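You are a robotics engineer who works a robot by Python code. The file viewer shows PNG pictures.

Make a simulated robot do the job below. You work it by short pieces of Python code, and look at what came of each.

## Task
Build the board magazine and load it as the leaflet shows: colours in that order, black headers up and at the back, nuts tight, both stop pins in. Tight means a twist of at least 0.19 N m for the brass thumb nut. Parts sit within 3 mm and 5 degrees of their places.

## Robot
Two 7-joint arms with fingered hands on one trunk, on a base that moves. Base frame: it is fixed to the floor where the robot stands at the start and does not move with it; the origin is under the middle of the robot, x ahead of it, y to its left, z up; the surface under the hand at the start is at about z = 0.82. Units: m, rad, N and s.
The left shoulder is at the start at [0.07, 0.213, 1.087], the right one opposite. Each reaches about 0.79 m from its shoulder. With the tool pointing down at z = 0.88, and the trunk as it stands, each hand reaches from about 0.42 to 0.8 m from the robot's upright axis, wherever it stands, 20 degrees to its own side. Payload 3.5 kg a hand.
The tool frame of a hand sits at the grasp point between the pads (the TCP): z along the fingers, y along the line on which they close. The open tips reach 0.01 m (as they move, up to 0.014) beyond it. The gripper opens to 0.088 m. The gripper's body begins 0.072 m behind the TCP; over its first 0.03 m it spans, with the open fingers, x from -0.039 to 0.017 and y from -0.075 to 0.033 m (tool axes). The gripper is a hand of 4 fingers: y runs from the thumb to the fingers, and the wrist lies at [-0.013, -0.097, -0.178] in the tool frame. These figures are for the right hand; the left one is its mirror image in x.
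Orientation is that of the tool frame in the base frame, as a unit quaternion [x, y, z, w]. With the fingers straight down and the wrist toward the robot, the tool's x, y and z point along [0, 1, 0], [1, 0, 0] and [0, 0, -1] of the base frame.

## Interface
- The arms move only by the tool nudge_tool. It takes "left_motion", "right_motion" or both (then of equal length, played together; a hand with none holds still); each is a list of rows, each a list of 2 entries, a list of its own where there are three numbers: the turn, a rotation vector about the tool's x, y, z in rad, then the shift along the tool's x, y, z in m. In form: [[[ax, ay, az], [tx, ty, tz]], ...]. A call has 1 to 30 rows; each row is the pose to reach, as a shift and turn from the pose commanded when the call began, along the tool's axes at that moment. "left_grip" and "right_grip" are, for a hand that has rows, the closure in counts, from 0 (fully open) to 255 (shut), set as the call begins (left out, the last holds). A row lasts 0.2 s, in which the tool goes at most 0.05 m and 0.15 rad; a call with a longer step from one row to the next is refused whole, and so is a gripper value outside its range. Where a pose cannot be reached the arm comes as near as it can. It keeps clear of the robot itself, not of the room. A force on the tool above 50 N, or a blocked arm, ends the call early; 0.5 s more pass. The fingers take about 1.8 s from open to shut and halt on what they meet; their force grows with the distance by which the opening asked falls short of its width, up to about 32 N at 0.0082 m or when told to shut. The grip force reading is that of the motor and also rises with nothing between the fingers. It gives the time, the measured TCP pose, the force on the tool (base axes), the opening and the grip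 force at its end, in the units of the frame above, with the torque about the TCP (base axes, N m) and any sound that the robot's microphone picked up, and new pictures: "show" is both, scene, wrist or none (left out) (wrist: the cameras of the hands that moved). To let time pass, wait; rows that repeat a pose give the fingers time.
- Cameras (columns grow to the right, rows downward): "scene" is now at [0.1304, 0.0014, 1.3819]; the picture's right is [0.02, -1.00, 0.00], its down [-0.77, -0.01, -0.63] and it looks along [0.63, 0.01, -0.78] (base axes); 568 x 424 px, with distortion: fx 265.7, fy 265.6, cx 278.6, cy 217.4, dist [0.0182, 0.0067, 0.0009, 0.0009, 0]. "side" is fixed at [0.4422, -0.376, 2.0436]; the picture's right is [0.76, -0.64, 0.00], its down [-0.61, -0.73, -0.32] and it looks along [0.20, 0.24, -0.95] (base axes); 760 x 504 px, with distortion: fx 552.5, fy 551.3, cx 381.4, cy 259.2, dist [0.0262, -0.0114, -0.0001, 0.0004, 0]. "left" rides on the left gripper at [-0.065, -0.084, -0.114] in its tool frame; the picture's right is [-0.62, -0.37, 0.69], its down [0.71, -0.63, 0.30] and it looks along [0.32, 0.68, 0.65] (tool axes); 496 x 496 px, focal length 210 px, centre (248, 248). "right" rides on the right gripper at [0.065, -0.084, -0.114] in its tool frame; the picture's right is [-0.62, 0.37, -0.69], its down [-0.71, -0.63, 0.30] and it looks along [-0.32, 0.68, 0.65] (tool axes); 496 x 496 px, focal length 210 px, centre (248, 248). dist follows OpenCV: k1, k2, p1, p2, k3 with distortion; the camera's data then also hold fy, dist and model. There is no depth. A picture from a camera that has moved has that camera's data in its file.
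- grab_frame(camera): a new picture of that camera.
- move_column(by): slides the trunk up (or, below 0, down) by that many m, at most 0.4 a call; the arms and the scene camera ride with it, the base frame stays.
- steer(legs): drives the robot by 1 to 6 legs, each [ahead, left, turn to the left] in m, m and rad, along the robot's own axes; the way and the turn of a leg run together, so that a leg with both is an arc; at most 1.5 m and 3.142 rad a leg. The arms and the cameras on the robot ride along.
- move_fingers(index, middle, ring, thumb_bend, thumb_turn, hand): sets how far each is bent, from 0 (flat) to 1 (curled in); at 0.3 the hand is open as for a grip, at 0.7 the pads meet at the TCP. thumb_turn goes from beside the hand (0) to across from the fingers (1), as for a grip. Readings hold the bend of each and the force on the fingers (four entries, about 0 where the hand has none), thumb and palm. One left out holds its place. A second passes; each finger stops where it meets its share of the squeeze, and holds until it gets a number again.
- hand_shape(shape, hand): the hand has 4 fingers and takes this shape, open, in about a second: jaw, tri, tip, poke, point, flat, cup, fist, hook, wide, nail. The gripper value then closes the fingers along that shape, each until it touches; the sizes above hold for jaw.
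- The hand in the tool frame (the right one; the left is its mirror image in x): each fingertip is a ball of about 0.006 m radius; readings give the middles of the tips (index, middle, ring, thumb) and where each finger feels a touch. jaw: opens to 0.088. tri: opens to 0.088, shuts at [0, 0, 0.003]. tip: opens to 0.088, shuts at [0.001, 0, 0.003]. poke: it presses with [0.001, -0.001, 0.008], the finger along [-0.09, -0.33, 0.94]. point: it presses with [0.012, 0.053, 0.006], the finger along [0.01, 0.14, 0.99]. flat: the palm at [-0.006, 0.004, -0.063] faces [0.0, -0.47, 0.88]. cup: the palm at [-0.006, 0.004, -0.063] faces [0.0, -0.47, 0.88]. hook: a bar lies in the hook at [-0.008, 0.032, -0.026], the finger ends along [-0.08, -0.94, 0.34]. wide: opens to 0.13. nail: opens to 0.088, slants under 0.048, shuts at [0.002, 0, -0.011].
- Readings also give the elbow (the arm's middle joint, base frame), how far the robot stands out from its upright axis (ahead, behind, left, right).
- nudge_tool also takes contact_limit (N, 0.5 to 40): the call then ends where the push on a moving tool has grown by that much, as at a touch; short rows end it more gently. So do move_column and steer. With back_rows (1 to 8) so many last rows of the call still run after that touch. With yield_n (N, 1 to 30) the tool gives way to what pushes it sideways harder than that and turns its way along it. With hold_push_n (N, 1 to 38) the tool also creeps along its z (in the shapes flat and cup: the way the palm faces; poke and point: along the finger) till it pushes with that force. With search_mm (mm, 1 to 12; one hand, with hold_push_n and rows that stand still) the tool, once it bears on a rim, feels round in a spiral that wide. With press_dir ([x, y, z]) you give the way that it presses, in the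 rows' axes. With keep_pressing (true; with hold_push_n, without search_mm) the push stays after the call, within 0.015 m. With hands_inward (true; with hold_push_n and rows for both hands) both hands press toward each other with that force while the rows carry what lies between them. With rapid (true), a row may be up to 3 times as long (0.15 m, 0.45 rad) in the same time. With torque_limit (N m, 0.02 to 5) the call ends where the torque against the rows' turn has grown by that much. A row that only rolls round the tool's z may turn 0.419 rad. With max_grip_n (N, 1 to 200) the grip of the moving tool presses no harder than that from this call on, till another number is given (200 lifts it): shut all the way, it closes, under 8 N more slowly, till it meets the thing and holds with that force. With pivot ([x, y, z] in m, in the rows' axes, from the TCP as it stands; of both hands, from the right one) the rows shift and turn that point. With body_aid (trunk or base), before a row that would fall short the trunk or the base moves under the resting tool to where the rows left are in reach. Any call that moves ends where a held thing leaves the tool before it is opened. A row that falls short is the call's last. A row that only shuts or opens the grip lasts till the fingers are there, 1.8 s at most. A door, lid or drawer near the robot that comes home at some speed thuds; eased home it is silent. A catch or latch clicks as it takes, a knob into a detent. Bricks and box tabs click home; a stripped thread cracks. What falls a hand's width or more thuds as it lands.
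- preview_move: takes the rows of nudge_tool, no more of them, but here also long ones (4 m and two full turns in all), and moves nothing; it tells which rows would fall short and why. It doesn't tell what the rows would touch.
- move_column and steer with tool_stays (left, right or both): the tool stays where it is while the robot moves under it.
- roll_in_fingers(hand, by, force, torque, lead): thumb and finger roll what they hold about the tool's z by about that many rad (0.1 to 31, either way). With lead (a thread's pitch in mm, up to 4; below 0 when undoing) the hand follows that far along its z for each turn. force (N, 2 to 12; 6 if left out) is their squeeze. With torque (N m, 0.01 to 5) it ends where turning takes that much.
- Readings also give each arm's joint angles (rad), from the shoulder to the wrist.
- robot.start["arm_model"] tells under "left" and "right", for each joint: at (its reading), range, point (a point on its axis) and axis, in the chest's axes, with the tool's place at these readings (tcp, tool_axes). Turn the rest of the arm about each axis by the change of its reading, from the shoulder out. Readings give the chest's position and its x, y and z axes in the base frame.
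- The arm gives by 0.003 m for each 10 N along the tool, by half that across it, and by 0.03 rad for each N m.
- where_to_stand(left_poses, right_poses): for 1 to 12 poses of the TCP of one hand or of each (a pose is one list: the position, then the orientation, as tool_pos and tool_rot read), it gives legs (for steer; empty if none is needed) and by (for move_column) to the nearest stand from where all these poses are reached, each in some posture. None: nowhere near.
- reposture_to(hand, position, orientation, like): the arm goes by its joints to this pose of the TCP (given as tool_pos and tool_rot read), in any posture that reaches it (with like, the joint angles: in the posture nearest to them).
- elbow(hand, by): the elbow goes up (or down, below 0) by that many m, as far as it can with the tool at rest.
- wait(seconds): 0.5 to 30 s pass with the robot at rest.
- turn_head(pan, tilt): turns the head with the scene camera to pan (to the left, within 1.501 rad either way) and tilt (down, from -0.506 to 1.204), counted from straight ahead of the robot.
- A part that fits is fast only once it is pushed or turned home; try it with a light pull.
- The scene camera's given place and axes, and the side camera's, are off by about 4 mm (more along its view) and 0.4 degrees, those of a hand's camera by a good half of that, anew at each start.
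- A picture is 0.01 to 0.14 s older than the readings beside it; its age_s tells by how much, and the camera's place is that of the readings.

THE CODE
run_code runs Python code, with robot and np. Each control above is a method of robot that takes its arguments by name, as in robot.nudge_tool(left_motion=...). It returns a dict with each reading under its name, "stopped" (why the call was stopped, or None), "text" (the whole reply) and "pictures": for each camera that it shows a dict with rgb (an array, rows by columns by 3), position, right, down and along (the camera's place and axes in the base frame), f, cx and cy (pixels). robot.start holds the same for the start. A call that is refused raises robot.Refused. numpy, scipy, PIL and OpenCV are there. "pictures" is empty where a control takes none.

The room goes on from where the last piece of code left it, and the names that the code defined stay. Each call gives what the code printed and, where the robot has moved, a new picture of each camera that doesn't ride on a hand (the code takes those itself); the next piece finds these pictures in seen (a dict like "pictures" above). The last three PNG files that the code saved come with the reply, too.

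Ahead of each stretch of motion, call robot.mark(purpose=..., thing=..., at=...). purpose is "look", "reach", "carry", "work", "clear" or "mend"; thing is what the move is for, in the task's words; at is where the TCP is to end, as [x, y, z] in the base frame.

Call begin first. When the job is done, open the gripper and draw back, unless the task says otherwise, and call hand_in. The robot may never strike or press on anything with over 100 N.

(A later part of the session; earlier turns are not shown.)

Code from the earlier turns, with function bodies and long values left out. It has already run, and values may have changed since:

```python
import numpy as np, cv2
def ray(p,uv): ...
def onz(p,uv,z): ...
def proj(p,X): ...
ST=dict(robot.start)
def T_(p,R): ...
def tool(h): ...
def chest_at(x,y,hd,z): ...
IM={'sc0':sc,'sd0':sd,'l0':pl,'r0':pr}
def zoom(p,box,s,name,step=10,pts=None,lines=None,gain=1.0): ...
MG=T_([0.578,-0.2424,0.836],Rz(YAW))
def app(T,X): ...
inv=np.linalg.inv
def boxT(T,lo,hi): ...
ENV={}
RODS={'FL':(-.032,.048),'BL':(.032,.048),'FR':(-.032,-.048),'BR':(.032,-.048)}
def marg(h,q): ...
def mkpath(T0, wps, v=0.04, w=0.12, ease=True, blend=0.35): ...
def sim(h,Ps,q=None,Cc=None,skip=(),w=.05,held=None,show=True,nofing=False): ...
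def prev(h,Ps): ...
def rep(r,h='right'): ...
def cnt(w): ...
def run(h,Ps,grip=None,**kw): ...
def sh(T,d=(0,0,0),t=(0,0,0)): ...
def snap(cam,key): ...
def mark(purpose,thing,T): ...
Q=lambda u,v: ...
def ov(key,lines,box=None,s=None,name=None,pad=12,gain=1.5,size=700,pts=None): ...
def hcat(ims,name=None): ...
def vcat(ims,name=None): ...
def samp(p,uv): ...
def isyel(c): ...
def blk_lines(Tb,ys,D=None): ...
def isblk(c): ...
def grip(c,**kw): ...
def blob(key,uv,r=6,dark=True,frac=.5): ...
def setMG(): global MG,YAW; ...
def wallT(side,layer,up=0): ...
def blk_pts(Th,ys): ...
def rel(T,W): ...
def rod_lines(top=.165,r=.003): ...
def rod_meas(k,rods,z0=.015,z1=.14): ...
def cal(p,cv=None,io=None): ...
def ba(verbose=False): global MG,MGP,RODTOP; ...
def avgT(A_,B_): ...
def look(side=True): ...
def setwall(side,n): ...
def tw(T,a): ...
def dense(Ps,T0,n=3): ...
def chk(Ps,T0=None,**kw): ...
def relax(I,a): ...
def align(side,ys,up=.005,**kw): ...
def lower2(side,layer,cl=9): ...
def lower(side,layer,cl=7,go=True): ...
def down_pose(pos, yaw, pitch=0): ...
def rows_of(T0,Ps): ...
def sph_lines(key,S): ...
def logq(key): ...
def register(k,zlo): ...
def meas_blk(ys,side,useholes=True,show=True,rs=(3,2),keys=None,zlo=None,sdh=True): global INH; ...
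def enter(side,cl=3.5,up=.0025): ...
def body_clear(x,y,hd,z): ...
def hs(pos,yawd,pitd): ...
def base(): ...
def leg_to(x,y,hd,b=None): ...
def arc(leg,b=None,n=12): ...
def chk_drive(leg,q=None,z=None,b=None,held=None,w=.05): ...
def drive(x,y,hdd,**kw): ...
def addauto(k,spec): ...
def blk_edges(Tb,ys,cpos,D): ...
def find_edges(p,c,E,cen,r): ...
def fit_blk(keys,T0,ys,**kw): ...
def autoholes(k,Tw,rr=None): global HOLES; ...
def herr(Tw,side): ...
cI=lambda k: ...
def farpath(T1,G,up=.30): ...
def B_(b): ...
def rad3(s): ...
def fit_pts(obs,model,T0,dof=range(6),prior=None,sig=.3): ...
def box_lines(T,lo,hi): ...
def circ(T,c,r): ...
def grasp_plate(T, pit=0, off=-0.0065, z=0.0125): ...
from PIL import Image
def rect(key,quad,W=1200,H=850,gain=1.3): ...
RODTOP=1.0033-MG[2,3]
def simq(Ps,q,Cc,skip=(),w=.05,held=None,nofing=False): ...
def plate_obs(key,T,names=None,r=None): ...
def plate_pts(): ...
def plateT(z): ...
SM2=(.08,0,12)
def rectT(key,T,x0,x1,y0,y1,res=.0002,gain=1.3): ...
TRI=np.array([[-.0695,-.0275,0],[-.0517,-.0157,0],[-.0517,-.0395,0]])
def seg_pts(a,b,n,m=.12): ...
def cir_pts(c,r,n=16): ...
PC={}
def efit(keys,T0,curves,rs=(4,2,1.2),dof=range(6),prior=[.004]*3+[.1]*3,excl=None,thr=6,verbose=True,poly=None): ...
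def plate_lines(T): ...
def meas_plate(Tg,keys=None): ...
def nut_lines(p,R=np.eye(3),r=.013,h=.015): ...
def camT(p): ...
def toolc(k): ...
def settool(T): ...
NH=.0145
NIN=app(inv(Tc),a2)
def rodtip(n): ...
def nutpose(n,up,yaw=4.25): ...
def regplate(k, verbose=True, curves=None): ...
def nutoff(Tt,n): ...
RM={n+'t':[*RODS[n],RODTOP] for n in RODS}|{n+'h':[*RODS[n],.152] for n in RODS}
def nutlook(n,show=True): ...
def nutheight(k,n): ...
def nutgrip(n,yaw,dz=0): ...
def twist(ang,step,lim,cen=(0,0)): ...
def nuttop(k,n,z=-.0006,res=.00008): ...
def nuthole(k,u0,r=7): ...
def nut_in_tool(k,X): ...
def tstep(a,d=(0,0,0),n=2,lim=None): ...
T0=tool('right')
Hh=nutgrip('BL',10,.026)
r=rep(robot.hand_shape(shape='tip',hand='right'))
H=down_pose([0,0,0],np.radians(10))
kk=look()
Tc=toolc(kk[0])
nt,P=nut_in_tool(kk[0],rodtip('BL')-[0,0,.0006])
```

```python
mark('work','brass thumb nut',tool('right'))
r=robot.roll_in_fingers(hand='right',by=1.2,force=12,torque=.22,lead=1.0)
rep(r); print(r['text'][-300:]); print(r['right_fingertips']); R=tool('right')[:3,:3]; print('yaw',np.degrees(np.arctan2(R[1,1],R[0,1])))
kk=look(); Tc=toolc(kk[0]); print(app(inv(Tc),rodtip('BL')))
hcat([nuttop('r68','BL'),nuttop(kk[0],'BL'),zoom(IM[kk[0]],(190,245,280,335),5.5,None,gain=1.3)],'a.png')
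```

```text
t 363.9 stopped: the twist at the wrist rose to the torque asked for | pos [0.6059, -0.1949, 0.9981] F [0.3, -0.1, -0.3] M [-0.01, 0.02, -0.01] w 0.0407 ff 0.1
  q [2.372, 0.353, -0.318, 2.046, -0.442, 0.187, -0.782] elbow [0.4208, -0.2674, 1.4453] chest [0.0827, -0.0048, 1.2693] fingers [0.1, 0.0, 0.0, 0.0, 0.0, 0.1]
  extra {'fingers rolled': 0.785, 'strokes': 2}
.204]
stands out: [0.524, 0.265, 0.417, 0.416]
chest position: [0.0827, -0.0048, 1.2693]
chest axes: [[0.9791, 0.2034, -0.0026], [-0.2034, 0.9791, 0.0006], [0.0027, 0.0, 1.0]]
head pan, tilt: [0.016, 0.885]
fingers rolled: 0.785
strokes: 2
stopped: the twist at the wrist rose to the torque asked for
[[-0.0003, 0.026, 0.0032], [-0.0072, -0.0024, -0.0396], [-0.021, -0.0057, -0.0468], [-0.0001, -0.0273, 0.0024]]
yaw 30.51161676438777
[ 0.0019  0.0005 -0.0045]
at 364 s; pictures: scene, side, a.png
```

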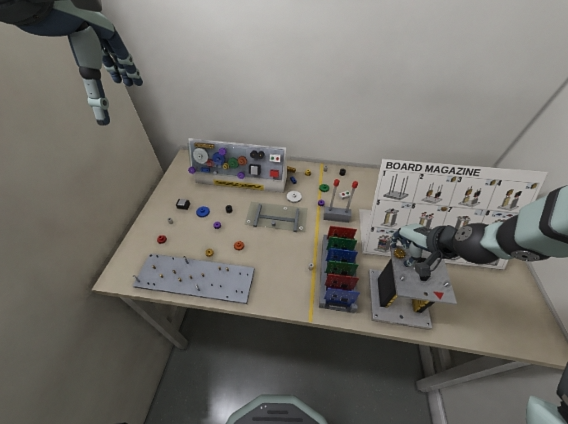

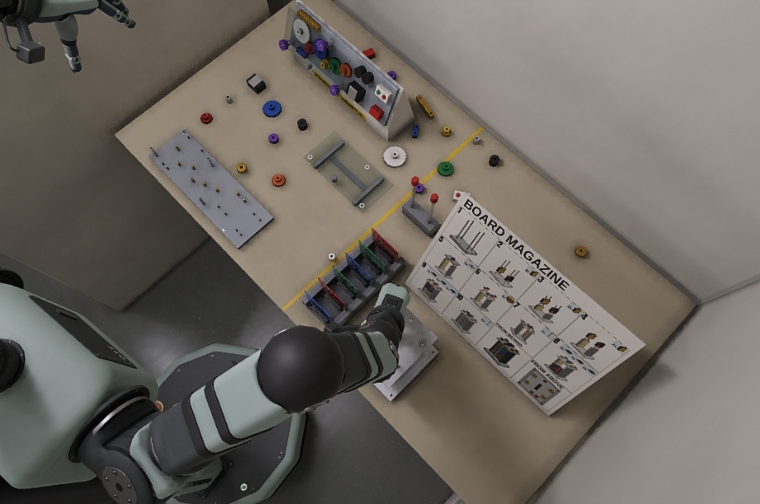

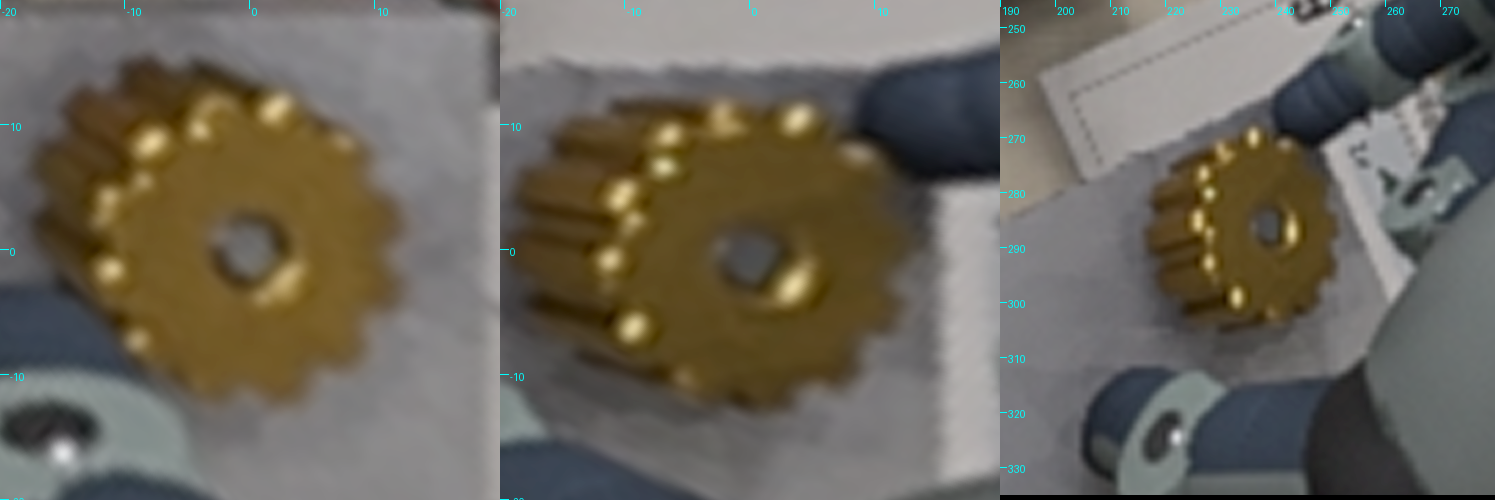

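```python
kprev=kk
r=robot.roll_in_fingers(hand='right',by=1.0,force=12,torque=.26,lead=1.0)
rep(r); print(r['right_fingertips']); R=tool('right')[:3,:3]; print('yaw',np.degrees(np.arctan2(R[1,1],R[0,1])))
kk=look(); Tc=toolc(kk[0]); print(app(inv(Tc),rodtip('BL')))
hcat([nuttop(kprev[0],'BL'),nuttop(kk[0],'BL'),zoom(IM[kk[0]],(190,245,280,335),5.5,None,gain=1.3)],'a.png')
```

```text
t 415.8 stopped: it turns too hard, or the strokes slip, at about 0.07 N m | pos [0.5846, -0.1855, 0.9963] F [0.5, 0.6, 2.1] M [-0.04, 0.06, -0.02] w 0.0402 ff 0.0
  q [2.349, 0.393, -0.361, 1.998, -0.602, -0.024, -1.112] elbow [0.421, -0.277, 1.4389] chest [0.0826, -0.0043, 1.2694] fingers [0.0, 0.0, 0.0, 0.0, 1.8, 0.0]
  extra {'right_touch': [None, None, None, [0.0031, -0.0303, 0.0104]], 'fingers rolled': 0.663, 'strokes': 2}
[[-0.0003, 0.026, 0.0032], [-0.0079, -0.0028, -0.0398], [-0.021, -0.0057, -0.0468], [-0.0003, -0.0265, 0.0032]]
yaw 50.74037166779576
[-0.0208  0.0078 -0.0066]
at 416 s; pictures: scene, side, a.png
```

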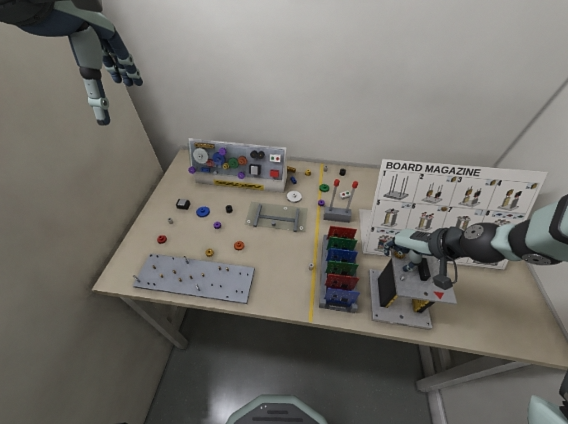

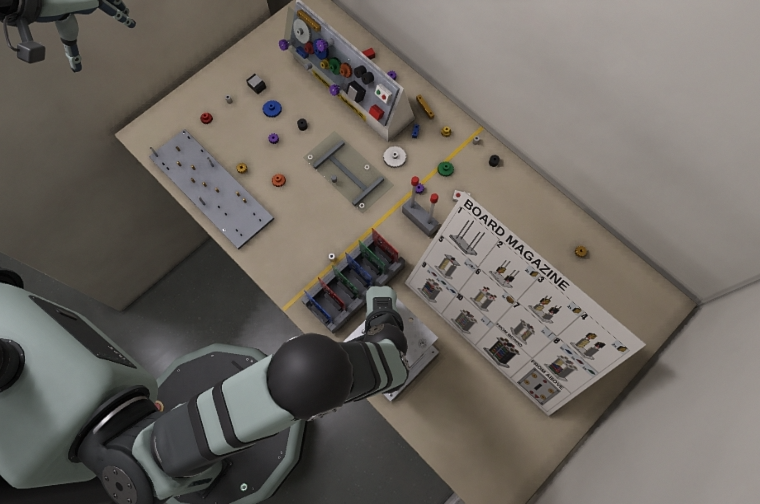

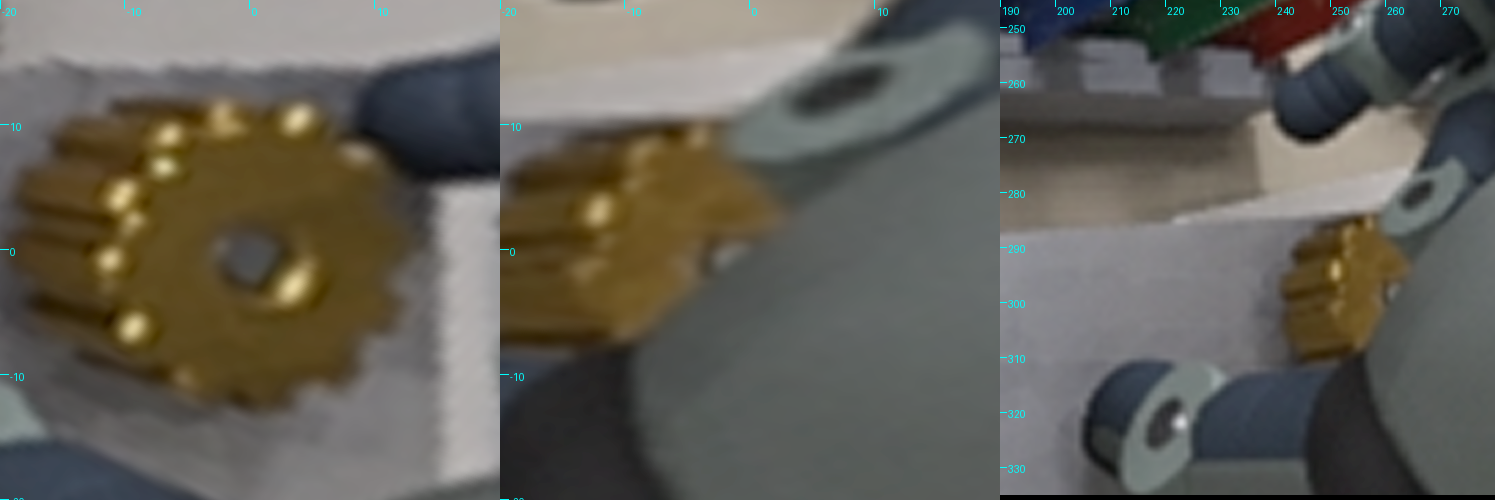

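```python
settool(Tc); T0=tool('right')
Hh=nutgrip('BL',31,.03)
mark('clear','brass thumb nut',Hh)
run('right',mkpath(T0,[sh(T0,(0,0,.022)),Hh],v=.015,w=.09))
kk=look(); Tc=toolc(kk[0]); nt,P=nut_in_tool(kk[0],rodtip('BL')-[0,0,.0006])
def nutphase(k,n,show=True):
    # rib phase from the far outline of the top face (brass against the plate)
    _,P=nut_in_tool(k,rodtip(n)-[0,0,.0006]); c=cal(IM[k]); d=P-c['position']; az=np.arctan2(d[1],d[0])
    A=az+np.radians(np.arange(-90,90,1.)); rr=np.arange(.0095,.0145,.0001)
    X=P+np.stack([np.cos(A)[:,None]*rr,np.sin(A)[:,None]*rr,0*A[:,None]*rr],-1)
    I=samp(IM[k],proj(c,X.reshape(-1,3)).reshape(len(A),len(rr),2)); b=(I[...,0]-I[...,2])/(I.sum(-1)+20); prof=b.sum(1); prof-=np.polyval(np.polyfit(A,prof,4),A)
    o=[(abs(np.sum(prof*np.exp(1j*m*A))),m,np.degrees(np.angle(np.sum(prof*np.exp(1j*m*A))))/m%(360/m)) for m in(10,11,12,13,14,15,16)]; o.sort(reverse=True)
    print(k,'ribs, phase deg',[(m,round(p,1),round(a,1)) for a,m,p in o[:2]]); return o[0]
for k in('r68','r71','r77',kprev[0],kk[0]): nutphase(k,'BL')
hcat([nuttop('r77','BL'),nuttop(kprev[0],'BL'),nuttop(kk[0],'BL')],'a.png')
```

```text
t 417.5 stopped: None | pos [0.6082, -0.194, 1.0327] F [0.4, -0.5, -0.4] M [-0.01, 0.0, 0.01] w 0.0408 ff 0.0
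  q [2.475, 0.314, -0.347, 2.075, -0.442, 0.133, -0.747] elbow [0.4005, -0.2569, 1.4686] chest [0.0826, -0.0044, 1.2693] fingers [0.1, 0.0, 0.0, 0.0, 0.0, 0.0]
  extra {"right joints allow a turn about the tool's z of": [4.538, -3.491]}
  err mm [1.9132 0.0267 1.2   ] deg [ 0.5682  0.0735 -0.3334]
nut seen off by mm [-1.75 -0.25  0.  ]
nut seen off by mm [-0.47  0.28  0.  ]
r68 ribs, phase deg [(12, np.float64(17.6), np.float64(145.1)), (13, np.float64(14.1), np.float64(126.4))]
nut seen off by mm [-1.67 -0.12  0.  ]
r71 ribs, phase deg [(12, np.float64(17.5), np.float64(124.1)), (13, np.float64(14.1), np.float64(104.9))]
nut seen off by mm [-0.24  0.47  0.  ]
r77 ribs, phase deg [(12, np.float64(18.1), np.float64(137.8)), (13, np.float64(14.5), np.float64(113.2))]
nut seen off by mm [-0.18 -0.42  0.  ]
r79 ribs, phase deg [(13, np.float64(8.7), np.float64(138.1)), (12, np.float64(9.8), np.float64(136.9))]
nut seen off by mm [-1.75 -0.25  0.  ]
r81 ribs, phase deg [(12, np.float64(12.0), np.float64(131.6)), (13, np.float64(10.3), np.float64(113.7))]
at 417 s; pictures: scene, side, a.png
```

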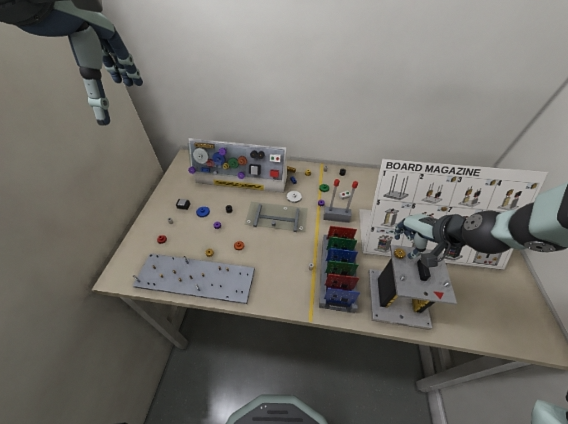

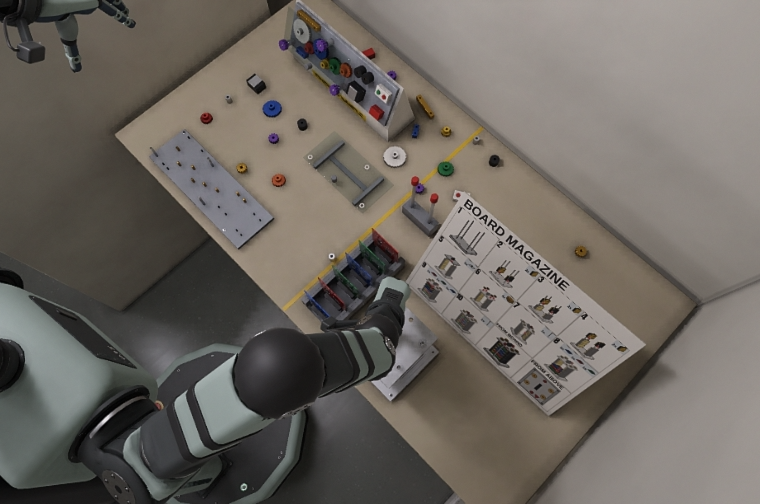

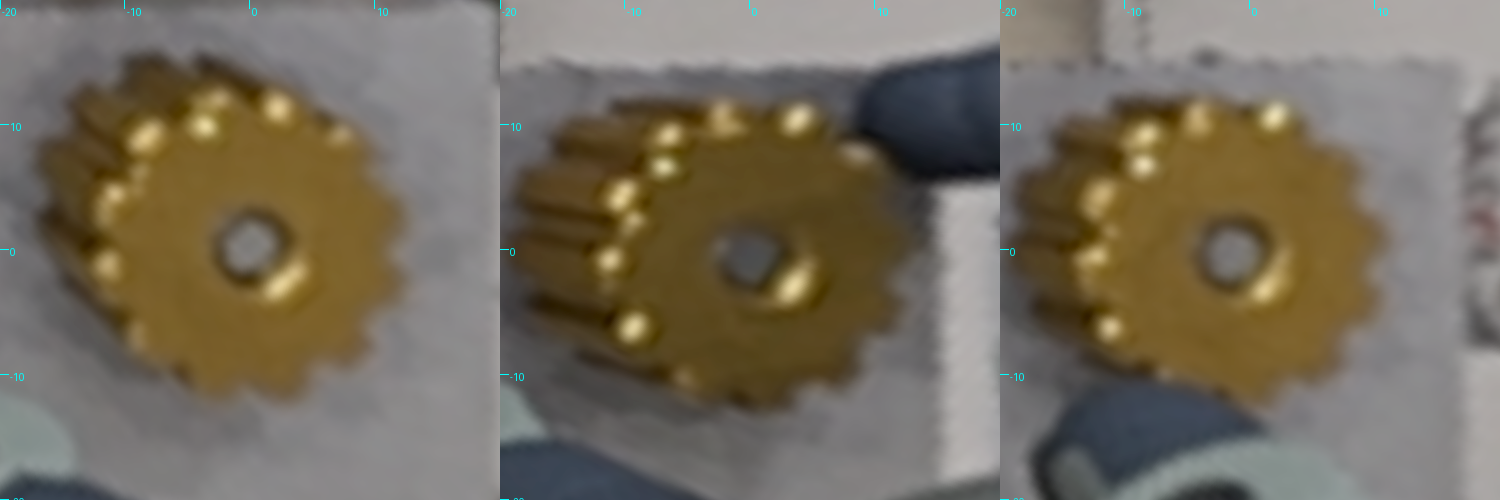

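```python
N2=np.array([.5915,.3337,.8345]); print(onz(cal(IM[kk[1]]),blob(kk[1],proj(cal(IM[kk[1]]),N2)[0],2),.8345))
ENV['nutBL']=boxT(MG,[.032-.0125,.048-.0125,.152],[.032+.0125,.048+.0125,.167])
q_now=np.array(ST['right_joint angles']); T_now=tool('right'); ZC=ST['chest position'][2]; b=base(); print(b)
for s in [(b[0],b[1],35),(b[0],b[1],40),(b[0],b[1],45),(.12,.02,35),(.12,.02,40),(.14,.04,35)]:
  for yw in (35,55):
    Cc=chest_at(*rad3(s),ZC); D=down_pose(N2+[0,0,-.003],np.radians(yw))
    Tb=B_(rad3(s))@inv(B_(b))@T_now
    P=mkpath(Tb,[sh(D,(0,0,.08)),D]); q,e,m,w=simq(P,q_now,Cc,w=.045,skip=('table',))
    print(np.round(s,2),yw,Tb[:3,3].round(2),len(P),round(e,4),round(m,2),q.round(2),w[:1],body_clear(*rad3(s),ZC)[0])
```

```text
[0.5916 0.3343 0.8345]
[ 0.077  -0.0033  0.204 ]
[ 0.08 -0.   35.  ] 35 [0.64 0.03 1.03] 12 0.0001 0.04 [ 1.53 -0.36  0.13  0.92  0.33  0.02  0.2 ] [(-0.004, 'gearplate', 'finger', 11)] (0.145, 'wallL', 'finger')
[ 0.08 -0.   35.  ] 55 [0.64 0.03 1.03] 12 0.0 0.15 [ 1.55 -0.25  0.12  0.96  0.04  0.05 -0.15] [(0.003, 'gearplate', 'finger', 11)] (0.145, 'wallL', 'finger')
[ 0.08 -0.   40.  ] 35 [0.64 0.08 1.03] 11 0.0001 0.13 [ 1.59 -0.27  0.13  1.07  0.32  0.1   0.25] [(-0.004, 'gearplate', 'finger', 10)] (0.119, 'wallL', 'finger')
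[ 0.08 -0.   40.  ] 55 [0.64 0.08 1.03] 11 0.0 0.23 [ 1.6  -0.17  0.11  1.1   0.03  0.14 -0.13] [(0.003, 'gearplate', 'finger', 10)] (0.119, 'wallL', 'finger')
[ 0.08 -0.   45.  ] 35 [0.63 0.13 1.03] 10 0.0001 0.21 [ 1.64 -0.19  0.12  1.2   0.31  0.18  0.29] [(-0.004, 'gearplate', 'finger', 9)] (0.097, 'wallL', 'finger')
[ 0.08 -0.   45.  ] 55 [0.63 0.13 1.03] 10 0.0 0.32 [ 1.65 -0.08  0.08  1.22  0.01  0.21 -0.11] [(0.003, 'gearplate', 'finger', 9)] (0.097, 'wallL', 'finger')
[ 0.12  0.02 35.  ] 35 [0.68 0.06 1.03] 12 0.0 0.01 [ 1.64 -0.39  0.18  1.21  0.37  0.19  0.31] [(-0.004, 'gearplate', 'finger', 11)] (0.125, 'wallL', 'finger')
[ 0.12  0.02 35.  ] 55 [0.68 0.06 1.03] 12 0.0 0.12 [ 1.66 -0.28  0.16  1.25  0.07  0.24 -0.11] [(0.003, 'gearplate', 'finger', 11)] (0.125, 'wallL', 'finger')
[ 0.12  0.02 40.  ] 35 [0.68 0.1  1.03] 11 0.0001 0.09 [ 1.68 -0.31  0.17  1.32  0.37  0.26  0.36] [(-0.004, 'gearplate', 'finger', 10)] (0.099, 'wallL', 'finger')
[ 0.12  0.02 40.  ] 55 [0.68 0.1  1.03] 11 0.0 0.2 [ 1.69 -0.2   0.13  1.36  0.06  0.31 -0.08] [(0.003, 'gearplate', 'finger', 10)] (0.099, 'wallL', 'finger')
[ 0.14  0.04 35.  ] 35 [0.7  0.08 1.03] 11 0.0001 0.01 [ 1.69 -0.4   0.21  1.36  0.4   0.29  0.36] [(-0.004, 'gearplate', 'finger', 10)] (0.106, 'wallL', 'finger')
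[ 0.14  0.04 35.  ] 55 [0.7  0.08 1.03] 11 0.0 0.12 [ 1.7  -0.28  0.17  1.4   0.08  0.34 -0.09] [(0.003, 'gearplate', 'finger', 10)] (0.106, 'wallL', 'finger')
at 417 s; pictures: none, as the robot has not moved
```

```python
D2=down_pose([N2[0],N2[1]+.0003,.8317],np.radians(65))
mark('reach','brass thumb nut',D2)
chk_drive(leg_to(b[0],b[1],np.radians(45)),w=.04)
drive(b[0],b[1],45)
Ps=mkpath(tool('right'),[sh(D2,(0,-.01,.10)),sh(D2,(0,0,.025))],v=.04)
chk(Ps,w=.045)
run('right',Ps,grip=cnt(.042))
kk=look(); Tc=toolc(kk[0]); nt,P=nut_in_tool(kk[0],N2); print(nt,Tc[:3,3],ST['right_fingertips'])
ov(kk[0],nut_lines(P,r=.0125,h=.01),size=500,pad=25,name='a.png')
Image.fromarray(IM[kk[0]]['rgb']).save('b.png')
```

```text
drive [0.    0.    0.581] [(0.023, 'nutBL', 'finger'), (0.095, 'wallL', 'finger', 'L'), (0.1, 'brd5', 'finger'), (0.1, 'brd4', 'finger'), (0.148, 'chest', 'upper')] end tcp [0.6196 0.127  1.0349]
t 419.3 stopped: None | pos [0.6237, 0.1263, 1.0332] F [-0.9, -0.1, -0.3] M [-0.01, -0.02, 0.02] w 0.0408 ff 0.0
  q [2.475, 0.312, -0.347, 2.077, -0.44, 0.131, -0.747] elbow [0.4888, -0.0425, 1.47] chest [0.0802, -0.0008, 1.2697] fingers [0.1, 0.0, 0.0, 0.0, 0.0, 0.1]
  base [0.0781, -0.0058, 0.782] 44.80529957923038
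27 rows; ik err 0.0002; margin 0.36; q [ 1.73 -0.04  0.06  1.29 -0.14  0.18 -0.3 ] elbow [0.478 0.113 1.287] 
   [(0.01, 'gearplate', 'finger', 25), (0.028, 'table', 'finger', 26), (0.127, 'chest', 'upper', 14), (0.163, 'brd4', 'finger', 0), (0.165, 'brd3', 'finger', 0), (0.169, 'brd5', 'finger', 0)]
t 422.2 stopped: None | pos [0.5933, 0.3307, 0.8533] F [0.7, -0.2, -0.6] M [-0.02, 0.01, 0.01] w 0.0419 ff 0.1
  q [1.73, -0.038, 0.061, 1.3, -0.141, 0.188, -0.309] elbow [0.4774, 0.1111, 1.287] chest [0.0814, -0.0019, 1.2687] fingers [0.0, 0.0, 0.0, 0.1, 0.0, 0.0]
  extra {"right joints allow a turn about the tool's z of": [1.396, -0.873]}
  err mm [ 1.8 -3.3 -3.4] deg [-0.1118  0.0248  0.1785]
nut seen off by mm [-0.21 -0.09  0.  ]
[0.0014 0.0015 0.0204] [0.5919 0.3317 0.8549] [[0.0012, 0.0279, 0.0033], [-0.0079, -0.0028, -0.0398], [-0.021, -0.0057, -0.0468], [0.0003, -0.0272, 0.0031]]
r82 box (173, 249, 255, 333) s 5
at 422 s; pictures: scene, side, a.png, b.png
```

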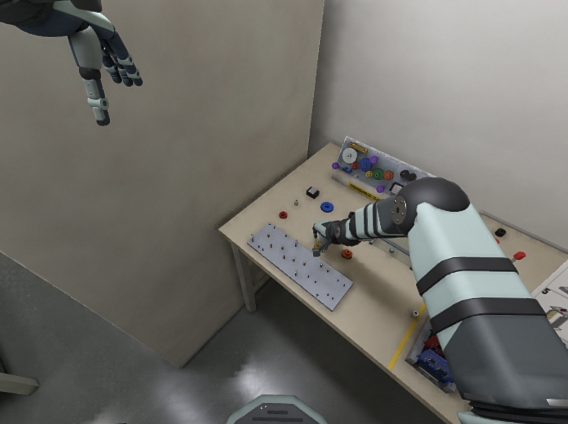

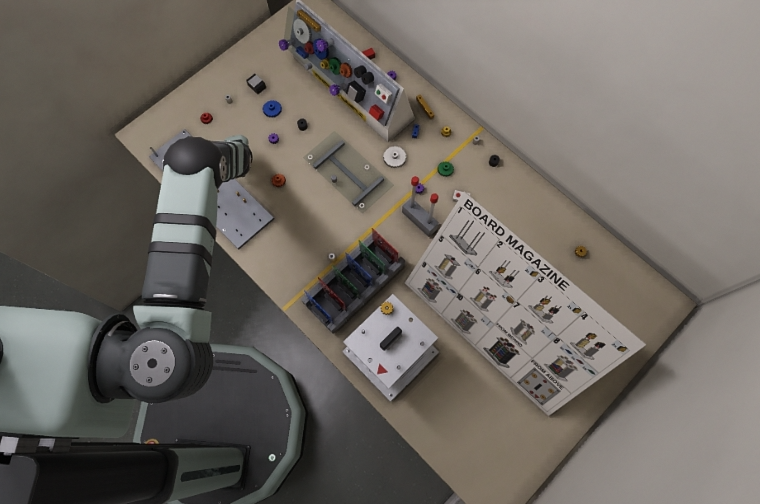

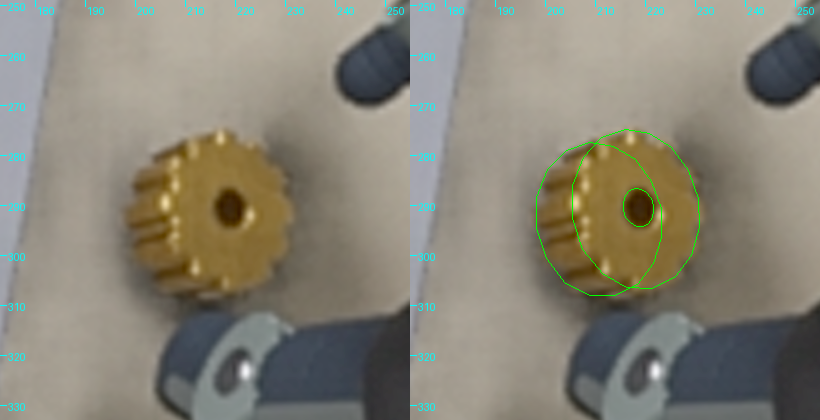

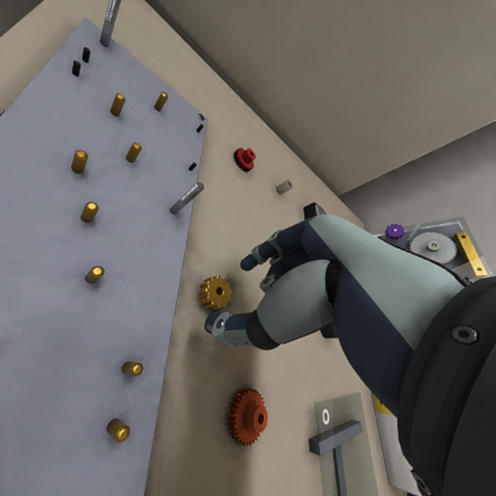

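```python
def pick_nut(Tc,P,zt=-.0025):
    global NIN
    settool(Tc); D=T_([0,0,0],down_pose([0,0,0],np.arctan2(Tc[1,1],Tc[0,1]))[:3,:3]); D[:3,3]=P-D[:3,:3]@np.array([0,0,zt])
    run('right',mkpath(tool('right'),[D],v=.008),contact_limit=3)
    r=grip(255,max_grip_n=10)
    kk=look(); Tc=toolc(kk[0]); NIN,P2=nut_in_tool(kk[0],P); print('NIN',NIN,r['right_fingertips'][0],r['right_fingertips'][3]); settool(Tc)
    ov(kk[0],nut_lines(P2,r=.0125,h=.01),size=400,pad=15,name='a.png'); return kk
kk=pick_nut(Tc,P)
ok=abs(NIN[0])<.003 and ST['right_gripper_width']>.015
if ok:
    T0=tool('right'); H=nutpose('FL',.014,10); Tpre=B_(base())@inv(B_(rad3(SM2)))@sh(H,(0.02,.10,.02))
    Ps=mkpath(T0,[sh(T0,(0,0,.08)),Tpre],v=.04); q1=chk(Ps,w=.025,skip=('table',))
    chk_drive(leg_to(base()[0],base()[1],np.radians(12)),q=q1,w=.025,held=np.array([NIN+[0,0,NH]]))
    print(Tpre[:3,3])
```

```text
t 423.6 stopped: None | pos [0.5926, 0.3347, 0.8322] F [0.4, -0.9, 0.1] M [-0.01, 0.01, -0.01] w 0.0419 ff 0.0
  q [1.655, -0.045, 0.061, 1.222, -0.138, 0.183, -0.307] elbow [0.4803, 0.1118, 1.2661] chest [0.0815, -0.0019, 1.2687] fingers [0.0, 0.0, 0.0, 0.0, 0.1, 0.0]
  extra {"right joints allow a turn about the tool's z of": [1.222, -0.873]}
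  err mm [1.3083 1.0913 0.2   ] deg [-0.1119  0.0246 -0.0079]
t 425.3 stopped: None | pos [0.5928, 0.3349, 0.8325] F [0.5, 0.2, -0.7] M [0.01, -0.03, -0.02] w 0.022 ff 4.5
  q [1.655, -0.045, 0.061, 1.222, -0.138, 0.185, -0.307] elbow [0.4789, 0.1136, 1.2673] chest [0.0815, -0.0019, 1.2687] fingers [8.1, 0.1, 0.0, 0.0, 7.9, 0.0]
  extra {'left_mean force': [-0.1, 0.08, -0.11], 'right_mean force': [0.16, 0.02, 0.17], 'right_touch': [[0.0002, 0.0127, 0.0033], None, None, [-0.0004, -0.0112, 0.002]], "right joints allow a turn about the tool's z of": [1.222, -0.873]}
nut seen off by mm [1.83 1.75 0.  ]
NIN [-0.0017  0.0016 -0.0015] [0.0012, 0.0174, 0.0023] [-0.0001, -0.0153, 0.002]
r83 box (202, 256, 267, 322) s 6
27 rows; ik err 0.0002; margin 0.17; q [2.59 0.02 0.07 2.34 0.1  0.39 0.07] elbow [0.409 0.018 1.505] 
   [(0.012, 'gearplate', 'finger', 0), (0.101, 'chest', 'upper', 24), (0.125, 'head', 'upper', 26), (0.224, 'brd2', 'finger', 26), (0.225, 'brd1', 'finger', 26), (0.249, 'brd3', 'finger', 19)]
drive [ 0.     0.    -0.573] [(0.07, 'nutBL', 'finger'), (0.093, 'plate', 'held'), (0.093, 'nutBL', 'held'), (0.098, 'rodFL', 'held'), (0.1, 'wallL', 'finger', 'L')] end tcp [ 0.5545 -0.1038  1.0516]
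[0.5348 0.1728 1.0503]
at 425 s; pictures: scene, side, a.png
```

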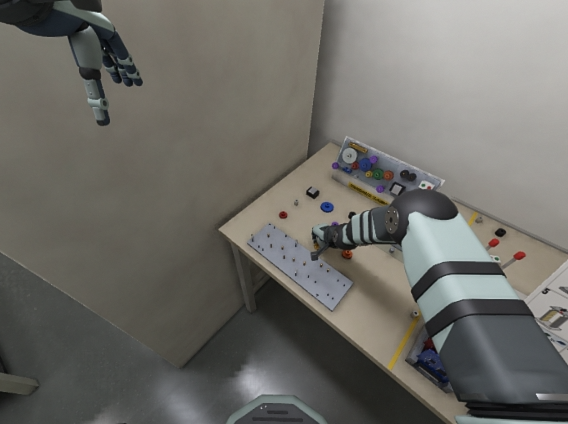

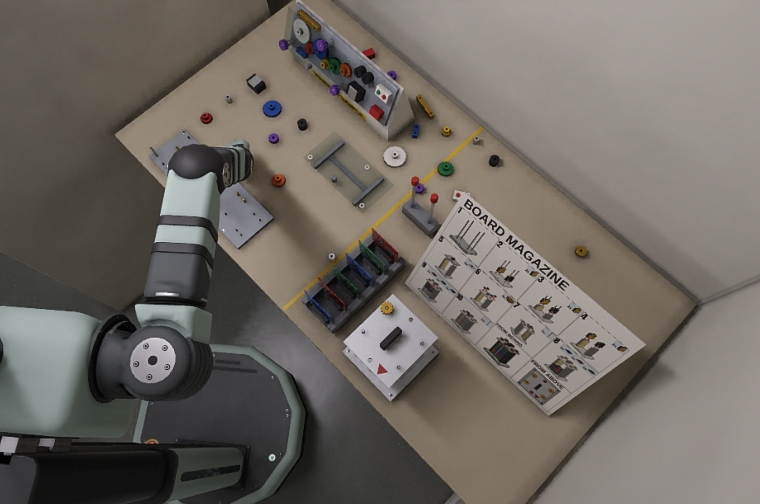

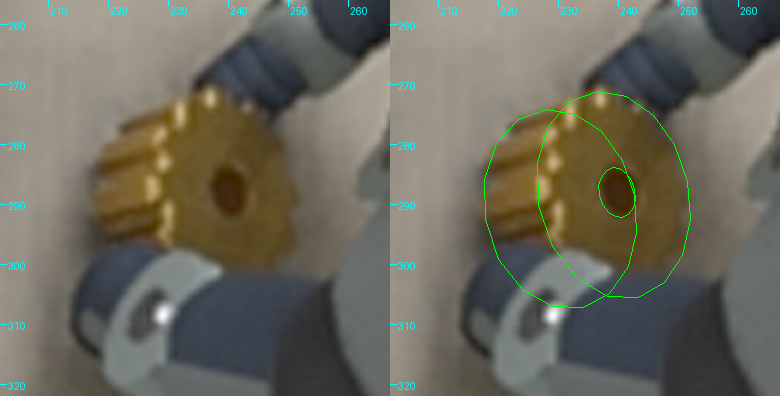

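```python
def nin_from(k,y=.0005):
    c=cal(IM[k]); Tc=toolc(k); u=nuthole(k,proj(c,app(Tc,NIN))[0],8); o,v=ray(c,u); o=app(inv(Tc),o); v=Tc[:3,:3].T@v; return o+v*(y-o[1])/v[1]
NIN=nin_from(kk[0]); print(NIN)
H=nutpose('FL',.014,10)
mark('carry','brass thumb nut',nutpose('FL',-.011,10))
run('right',Ps)
b=base(); drive(b[0],b[1],12)
Ps=mkpath(tool('right'),[sh(H,(0,.02,.008)),H],v=.03)
chk(Ps,w=.025,held=np.array([NIN+[0,0,NH]]))
run('right',Ps)
kk=look(); Tc=toolc(kk[0]); print(nin_from(kk[0])); nutoff(Tc,'FL'); nut_in_tool(kk[0],rodtip('BL')-[0,0,.0006])
L=nut_lines(app(Tc,NIN),r=.0125,h=.01)+[circ(MG,(*RODS[n],z),r) for n in RODS for z,r in((RODTOP,.0022),(.152,.0034))]
ov(kk[0],L,box=(185,230,295,370),s=7,name='a.png',gain=1.2)
```

```text
[-0.0009  0.0005 -0.0029]
t 427.6 stopped: None | pos [0.5329, 0.1734, 1.0508] F [1.0, -0.2, 0.0] M [-0.03, 0.0, 0.0] w 0.0211 ff 4.3
  q [2.595, 0.017, 0.07, 2.353, 0.098, 0.407, 0.077] elbow [0.4053, 0.0159, 1.5069] chest [0.0804, -0.0019, 1.2702] fingers [3.9, 0.0, 0.0, 0.1, 4.0, 0.0]
  extra {'right_touch': [[-0.0013, 0.0127, 0.0026], None, None, [-0.0009, -0.0111, 0.0012]], "right joints allow a turn about the tool's z of": [0.524, -3.491]}
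  err mm [-1.9186  0.6361  0.507 ] deg [ 0.3152 -0.1377  0.0147]
t 429.4 stopped: None | pos [0.5575, -0.101, 1.0517] F [-0.3, 0.4, -0.9] M [0.03, 0.01, 0.03] w 0.0204 ff 4.9
  q [2.595, 0.019, 0.07, 2.353, 0.098, 0.407, 0.073] elbow [0.3672, -0.1637, 1.5071] chest [0.0828, -0.0043, 1.2697] fingers [3.6, 0.0, 0.0, 0.0, 3.6, 0.0]
  extra {'right_touch': [[-0.0014, 0.0141, 0.003], None, None, [-0.0012, -0.0115, 0.003]]}
  base [0.0796, -0.0059, 0.212] 12.146705256773451
15 rows; ik err 0.0001; margin 0.10; q [ 2.6   0.36 -0.24  2.41 -0.07  0.49 -0.42] elbow [ 0.378 -0.271  1.49 ] 
   [(0.014, 'rodFL*', 'held', 14), (0.02, 'handle', 'finger', 14), (0.021, 'rodFL', 'finger', 14), (0.029, 'plate*', 'held', 14), (0.032, 'plate', 'finger', 14), (0.033, 'nutBL', 'finger', 12)]
t 431.0 stopped: None | pos [0.542, -0.1978, 1.0289] F [0.1, 0.0, -0.8] M [-0.05, -0.01, 0.04] w 0.0204 ff 4.6
  q [2.602, 0.358, -0.239, 2.412, -0.077, 0.485, -0.421] elbow [0.3775, -0.271, 1.4899] chest [0.0822, -0.0052, 1.2694] fingers [3.6, 0.0, 0.1, 0.0, 3.6, 0.0]
  extra {'right_touch': [[-0.0013, 0.013, 0.0026], None, None, [-0.0007, -0.0113, 0.0028]], "right joints allow a turn about the tool's z of": [3.84, -3.491]}
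  err mm [0.1786 0.2182 0.0432] deg [-0.0424  0.4843 -0.1834]
[-0.0022  0.0005 -0.0017]
nut bottom - rod tip (MG) mm [-1.    0.62 11.63]
nut seen off by mm [-0.07 -8.98  0.  ]
r84 box (185, 230, 295, 370) s 7
at 431 s; pictures: scene, side, a.png
```

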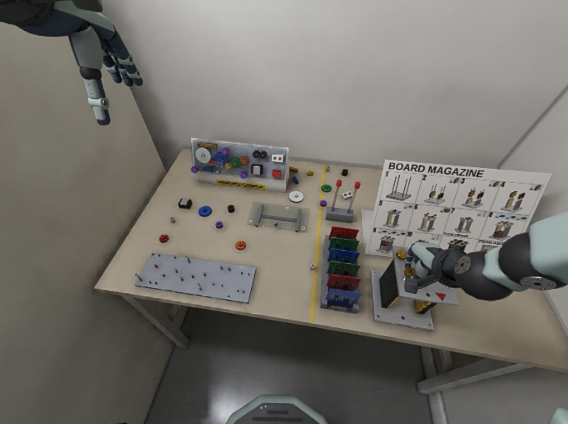

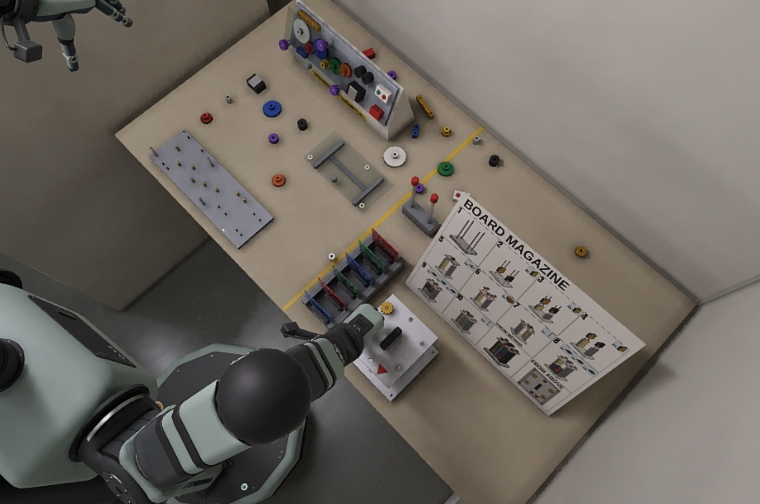

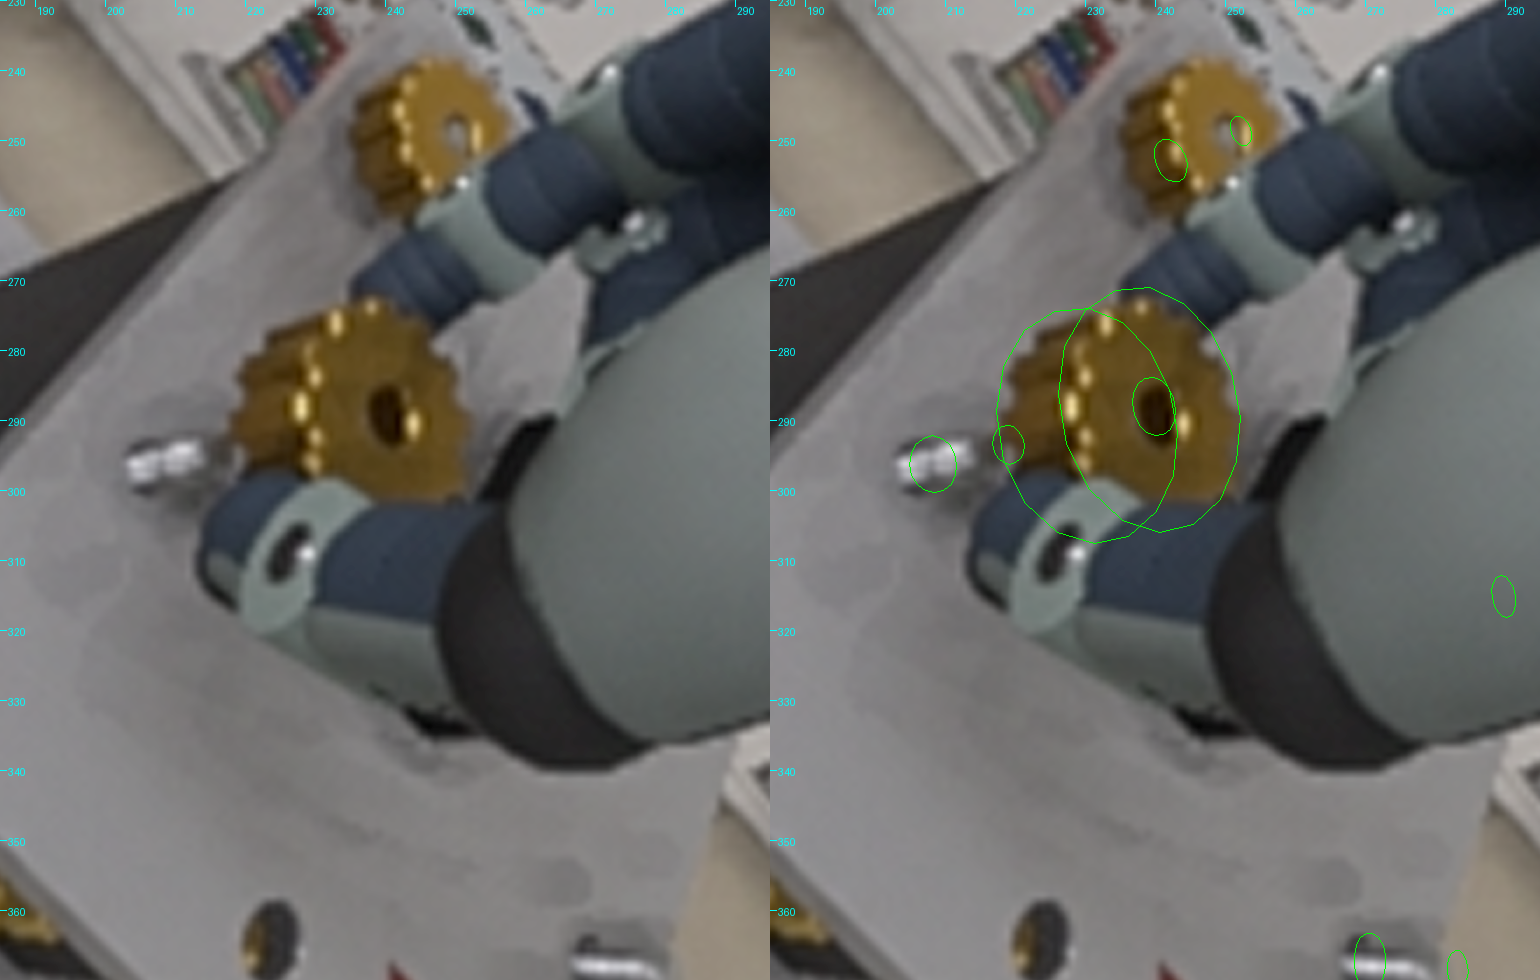

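```python
RM['F']=[-.0605,0,.152]; RM['B']=[.0505,0,.152]
for n in RODS: RM[n+'n']=[*RODS[n],RODTOP-.0006]
for i in range(3): RM['T%d'%i]=list(TRI[i]+[0,0,.152])
c=cal(IM[kk[0]])
hcat([zoom(IM[kk[0]],tuple(np.r_[proj(c,app(MG,RM[n]))[0]-11,proj(c,app(MG,RM[n]))[0]+11].astype(int)),12,None,step=5,gain=1.3,pts=proj(c,app(MG,RM[n]))) for n in('FLh','BLn','F','FRh','T0','T1','T2')],'a.png')
Tp=efit([kk[0]],plateT(.144),{n:PC[n] for n in('F','t0','t1','t2')},rs=(4,2,1.2),dof=[0,1,2],prior=[.0015]*3+[.003]*3); rel(Tp,plateT(.144))
```

```text
r84 {'F': (16, 0.11, 0.22), 't0': (8, -0.24, 0.27), 't1': (8, -0.22, 0.22), 't2': (8, 0.07, 0.07)}
sd [0.34 0.71 0.88]
pos mm [-2.24  2.43  1.59] rot deg [ 0.  0. -0.]
at 431 s; pictures: a.png
```

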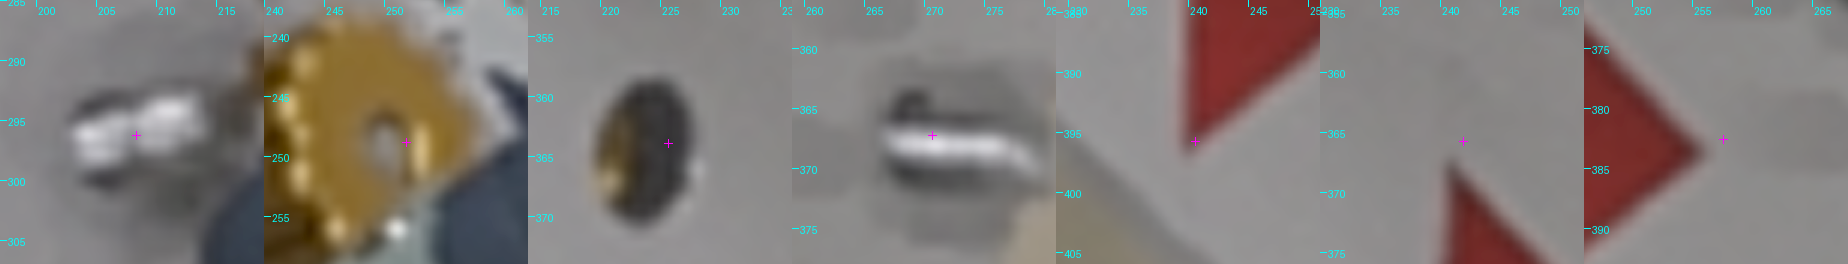

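```python
def regpts(k,ob):
    Mg=fit_pts({(k,n):np.array(v,float) for n,v in ob.items()},RM,MG,prior=[.0015]*3+[.003]*3,sig=.4); rel(Mg,MG); return MG@inv(Mg)@toolc(k)
Tt=regpts(kk[0],{'FLh':(206.3,296.5),'BLn':(250.2,249.2),'F':(223.6,364.5),'FRh':(268.8,367.8),'T0':(239.7,397.3),'T1':(240.7,367),'T2':(256.2,383.7)})
NIN=nin_from(kk[0]); NIN=NIN+np.array([0.0003,-.0003,-.0005]); print(NIN); nutoff(Tt,'FL')
```

```text
res px {'r84FLh': (0.1, 0.3), 'r84BLn': (0.2, -0.2), 'r84F': (0.2, 0.4), 'r84FRh': (0.6, 0.3), 'r84T0': (-0.8, -0.3), 'r84T1': (-0.4, -0.3), 'r84T2': (-0.0, -0.1)} sd [0.54 0.62 0.55 2.94 2.92 2.58]
pos mm [-1.58  0.85 -0.29] rot deg [-0.06  0.03  0.03]
[-0.0019  0.0002 -0.0022]
nut bottom - rod tip (MG) mm [ 0.3  -1.5  11.24]
at 431 s; pictures: none, as the robot has not moved
```

```python
NIN=NIN+np.array([.0004,0,0])
def lower_nut(n,Tt,yaw=10):
    settool(Tt); H=nutpose(n,0,yaw)
    Ps=[sh(H,(0,0,z)) for z in(.008,.005,.003,.001,-.001,-.003,-.005,-.007,-.009,-.0105,-.012,-.0135)]
    run('right',Ps,contact_limit=2.2); return nutlook(n)
kk,Tc=lower_nut('FL',Tt)
```

```text
t 433.8 stopped: None | pos [0.5414, -0.1976, 1.0038] F [0.4, 0.6, 0.6] M [0.01, 0.0, 0.01] w 0.02 ff 4.1
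  q [2.501, 0.389, -0.216, 2.393, -0.098, 0.571, -0.45] elbow [0.4022, -0.274, 1.4681] chest [0.082, -0.0054, 1.2695] fingers [3.8, 0.0, 0.0, 0.0, 4.1, 0.0]
  extra {'right_touch': [[-0.0011, 0.014, 0.0028], None, None, [-0.0014, -0.0107, 0.0019]], "right joints allow a turn about the tool's z of": [3.84, -3.491]}
  err mm [-0.6019 -0.286   1.7279] deg [ 0.0141 -0.1614 -0.0219]
hole px [241.25 289.98] expected [239.66 289.18]
nut bottom - rod tip (MG) mm [  0.3    1.32 -11.74]
r85 box (190, 250, 270, 330) s 9
at 434 s; pictures: scene, side, a.png
```

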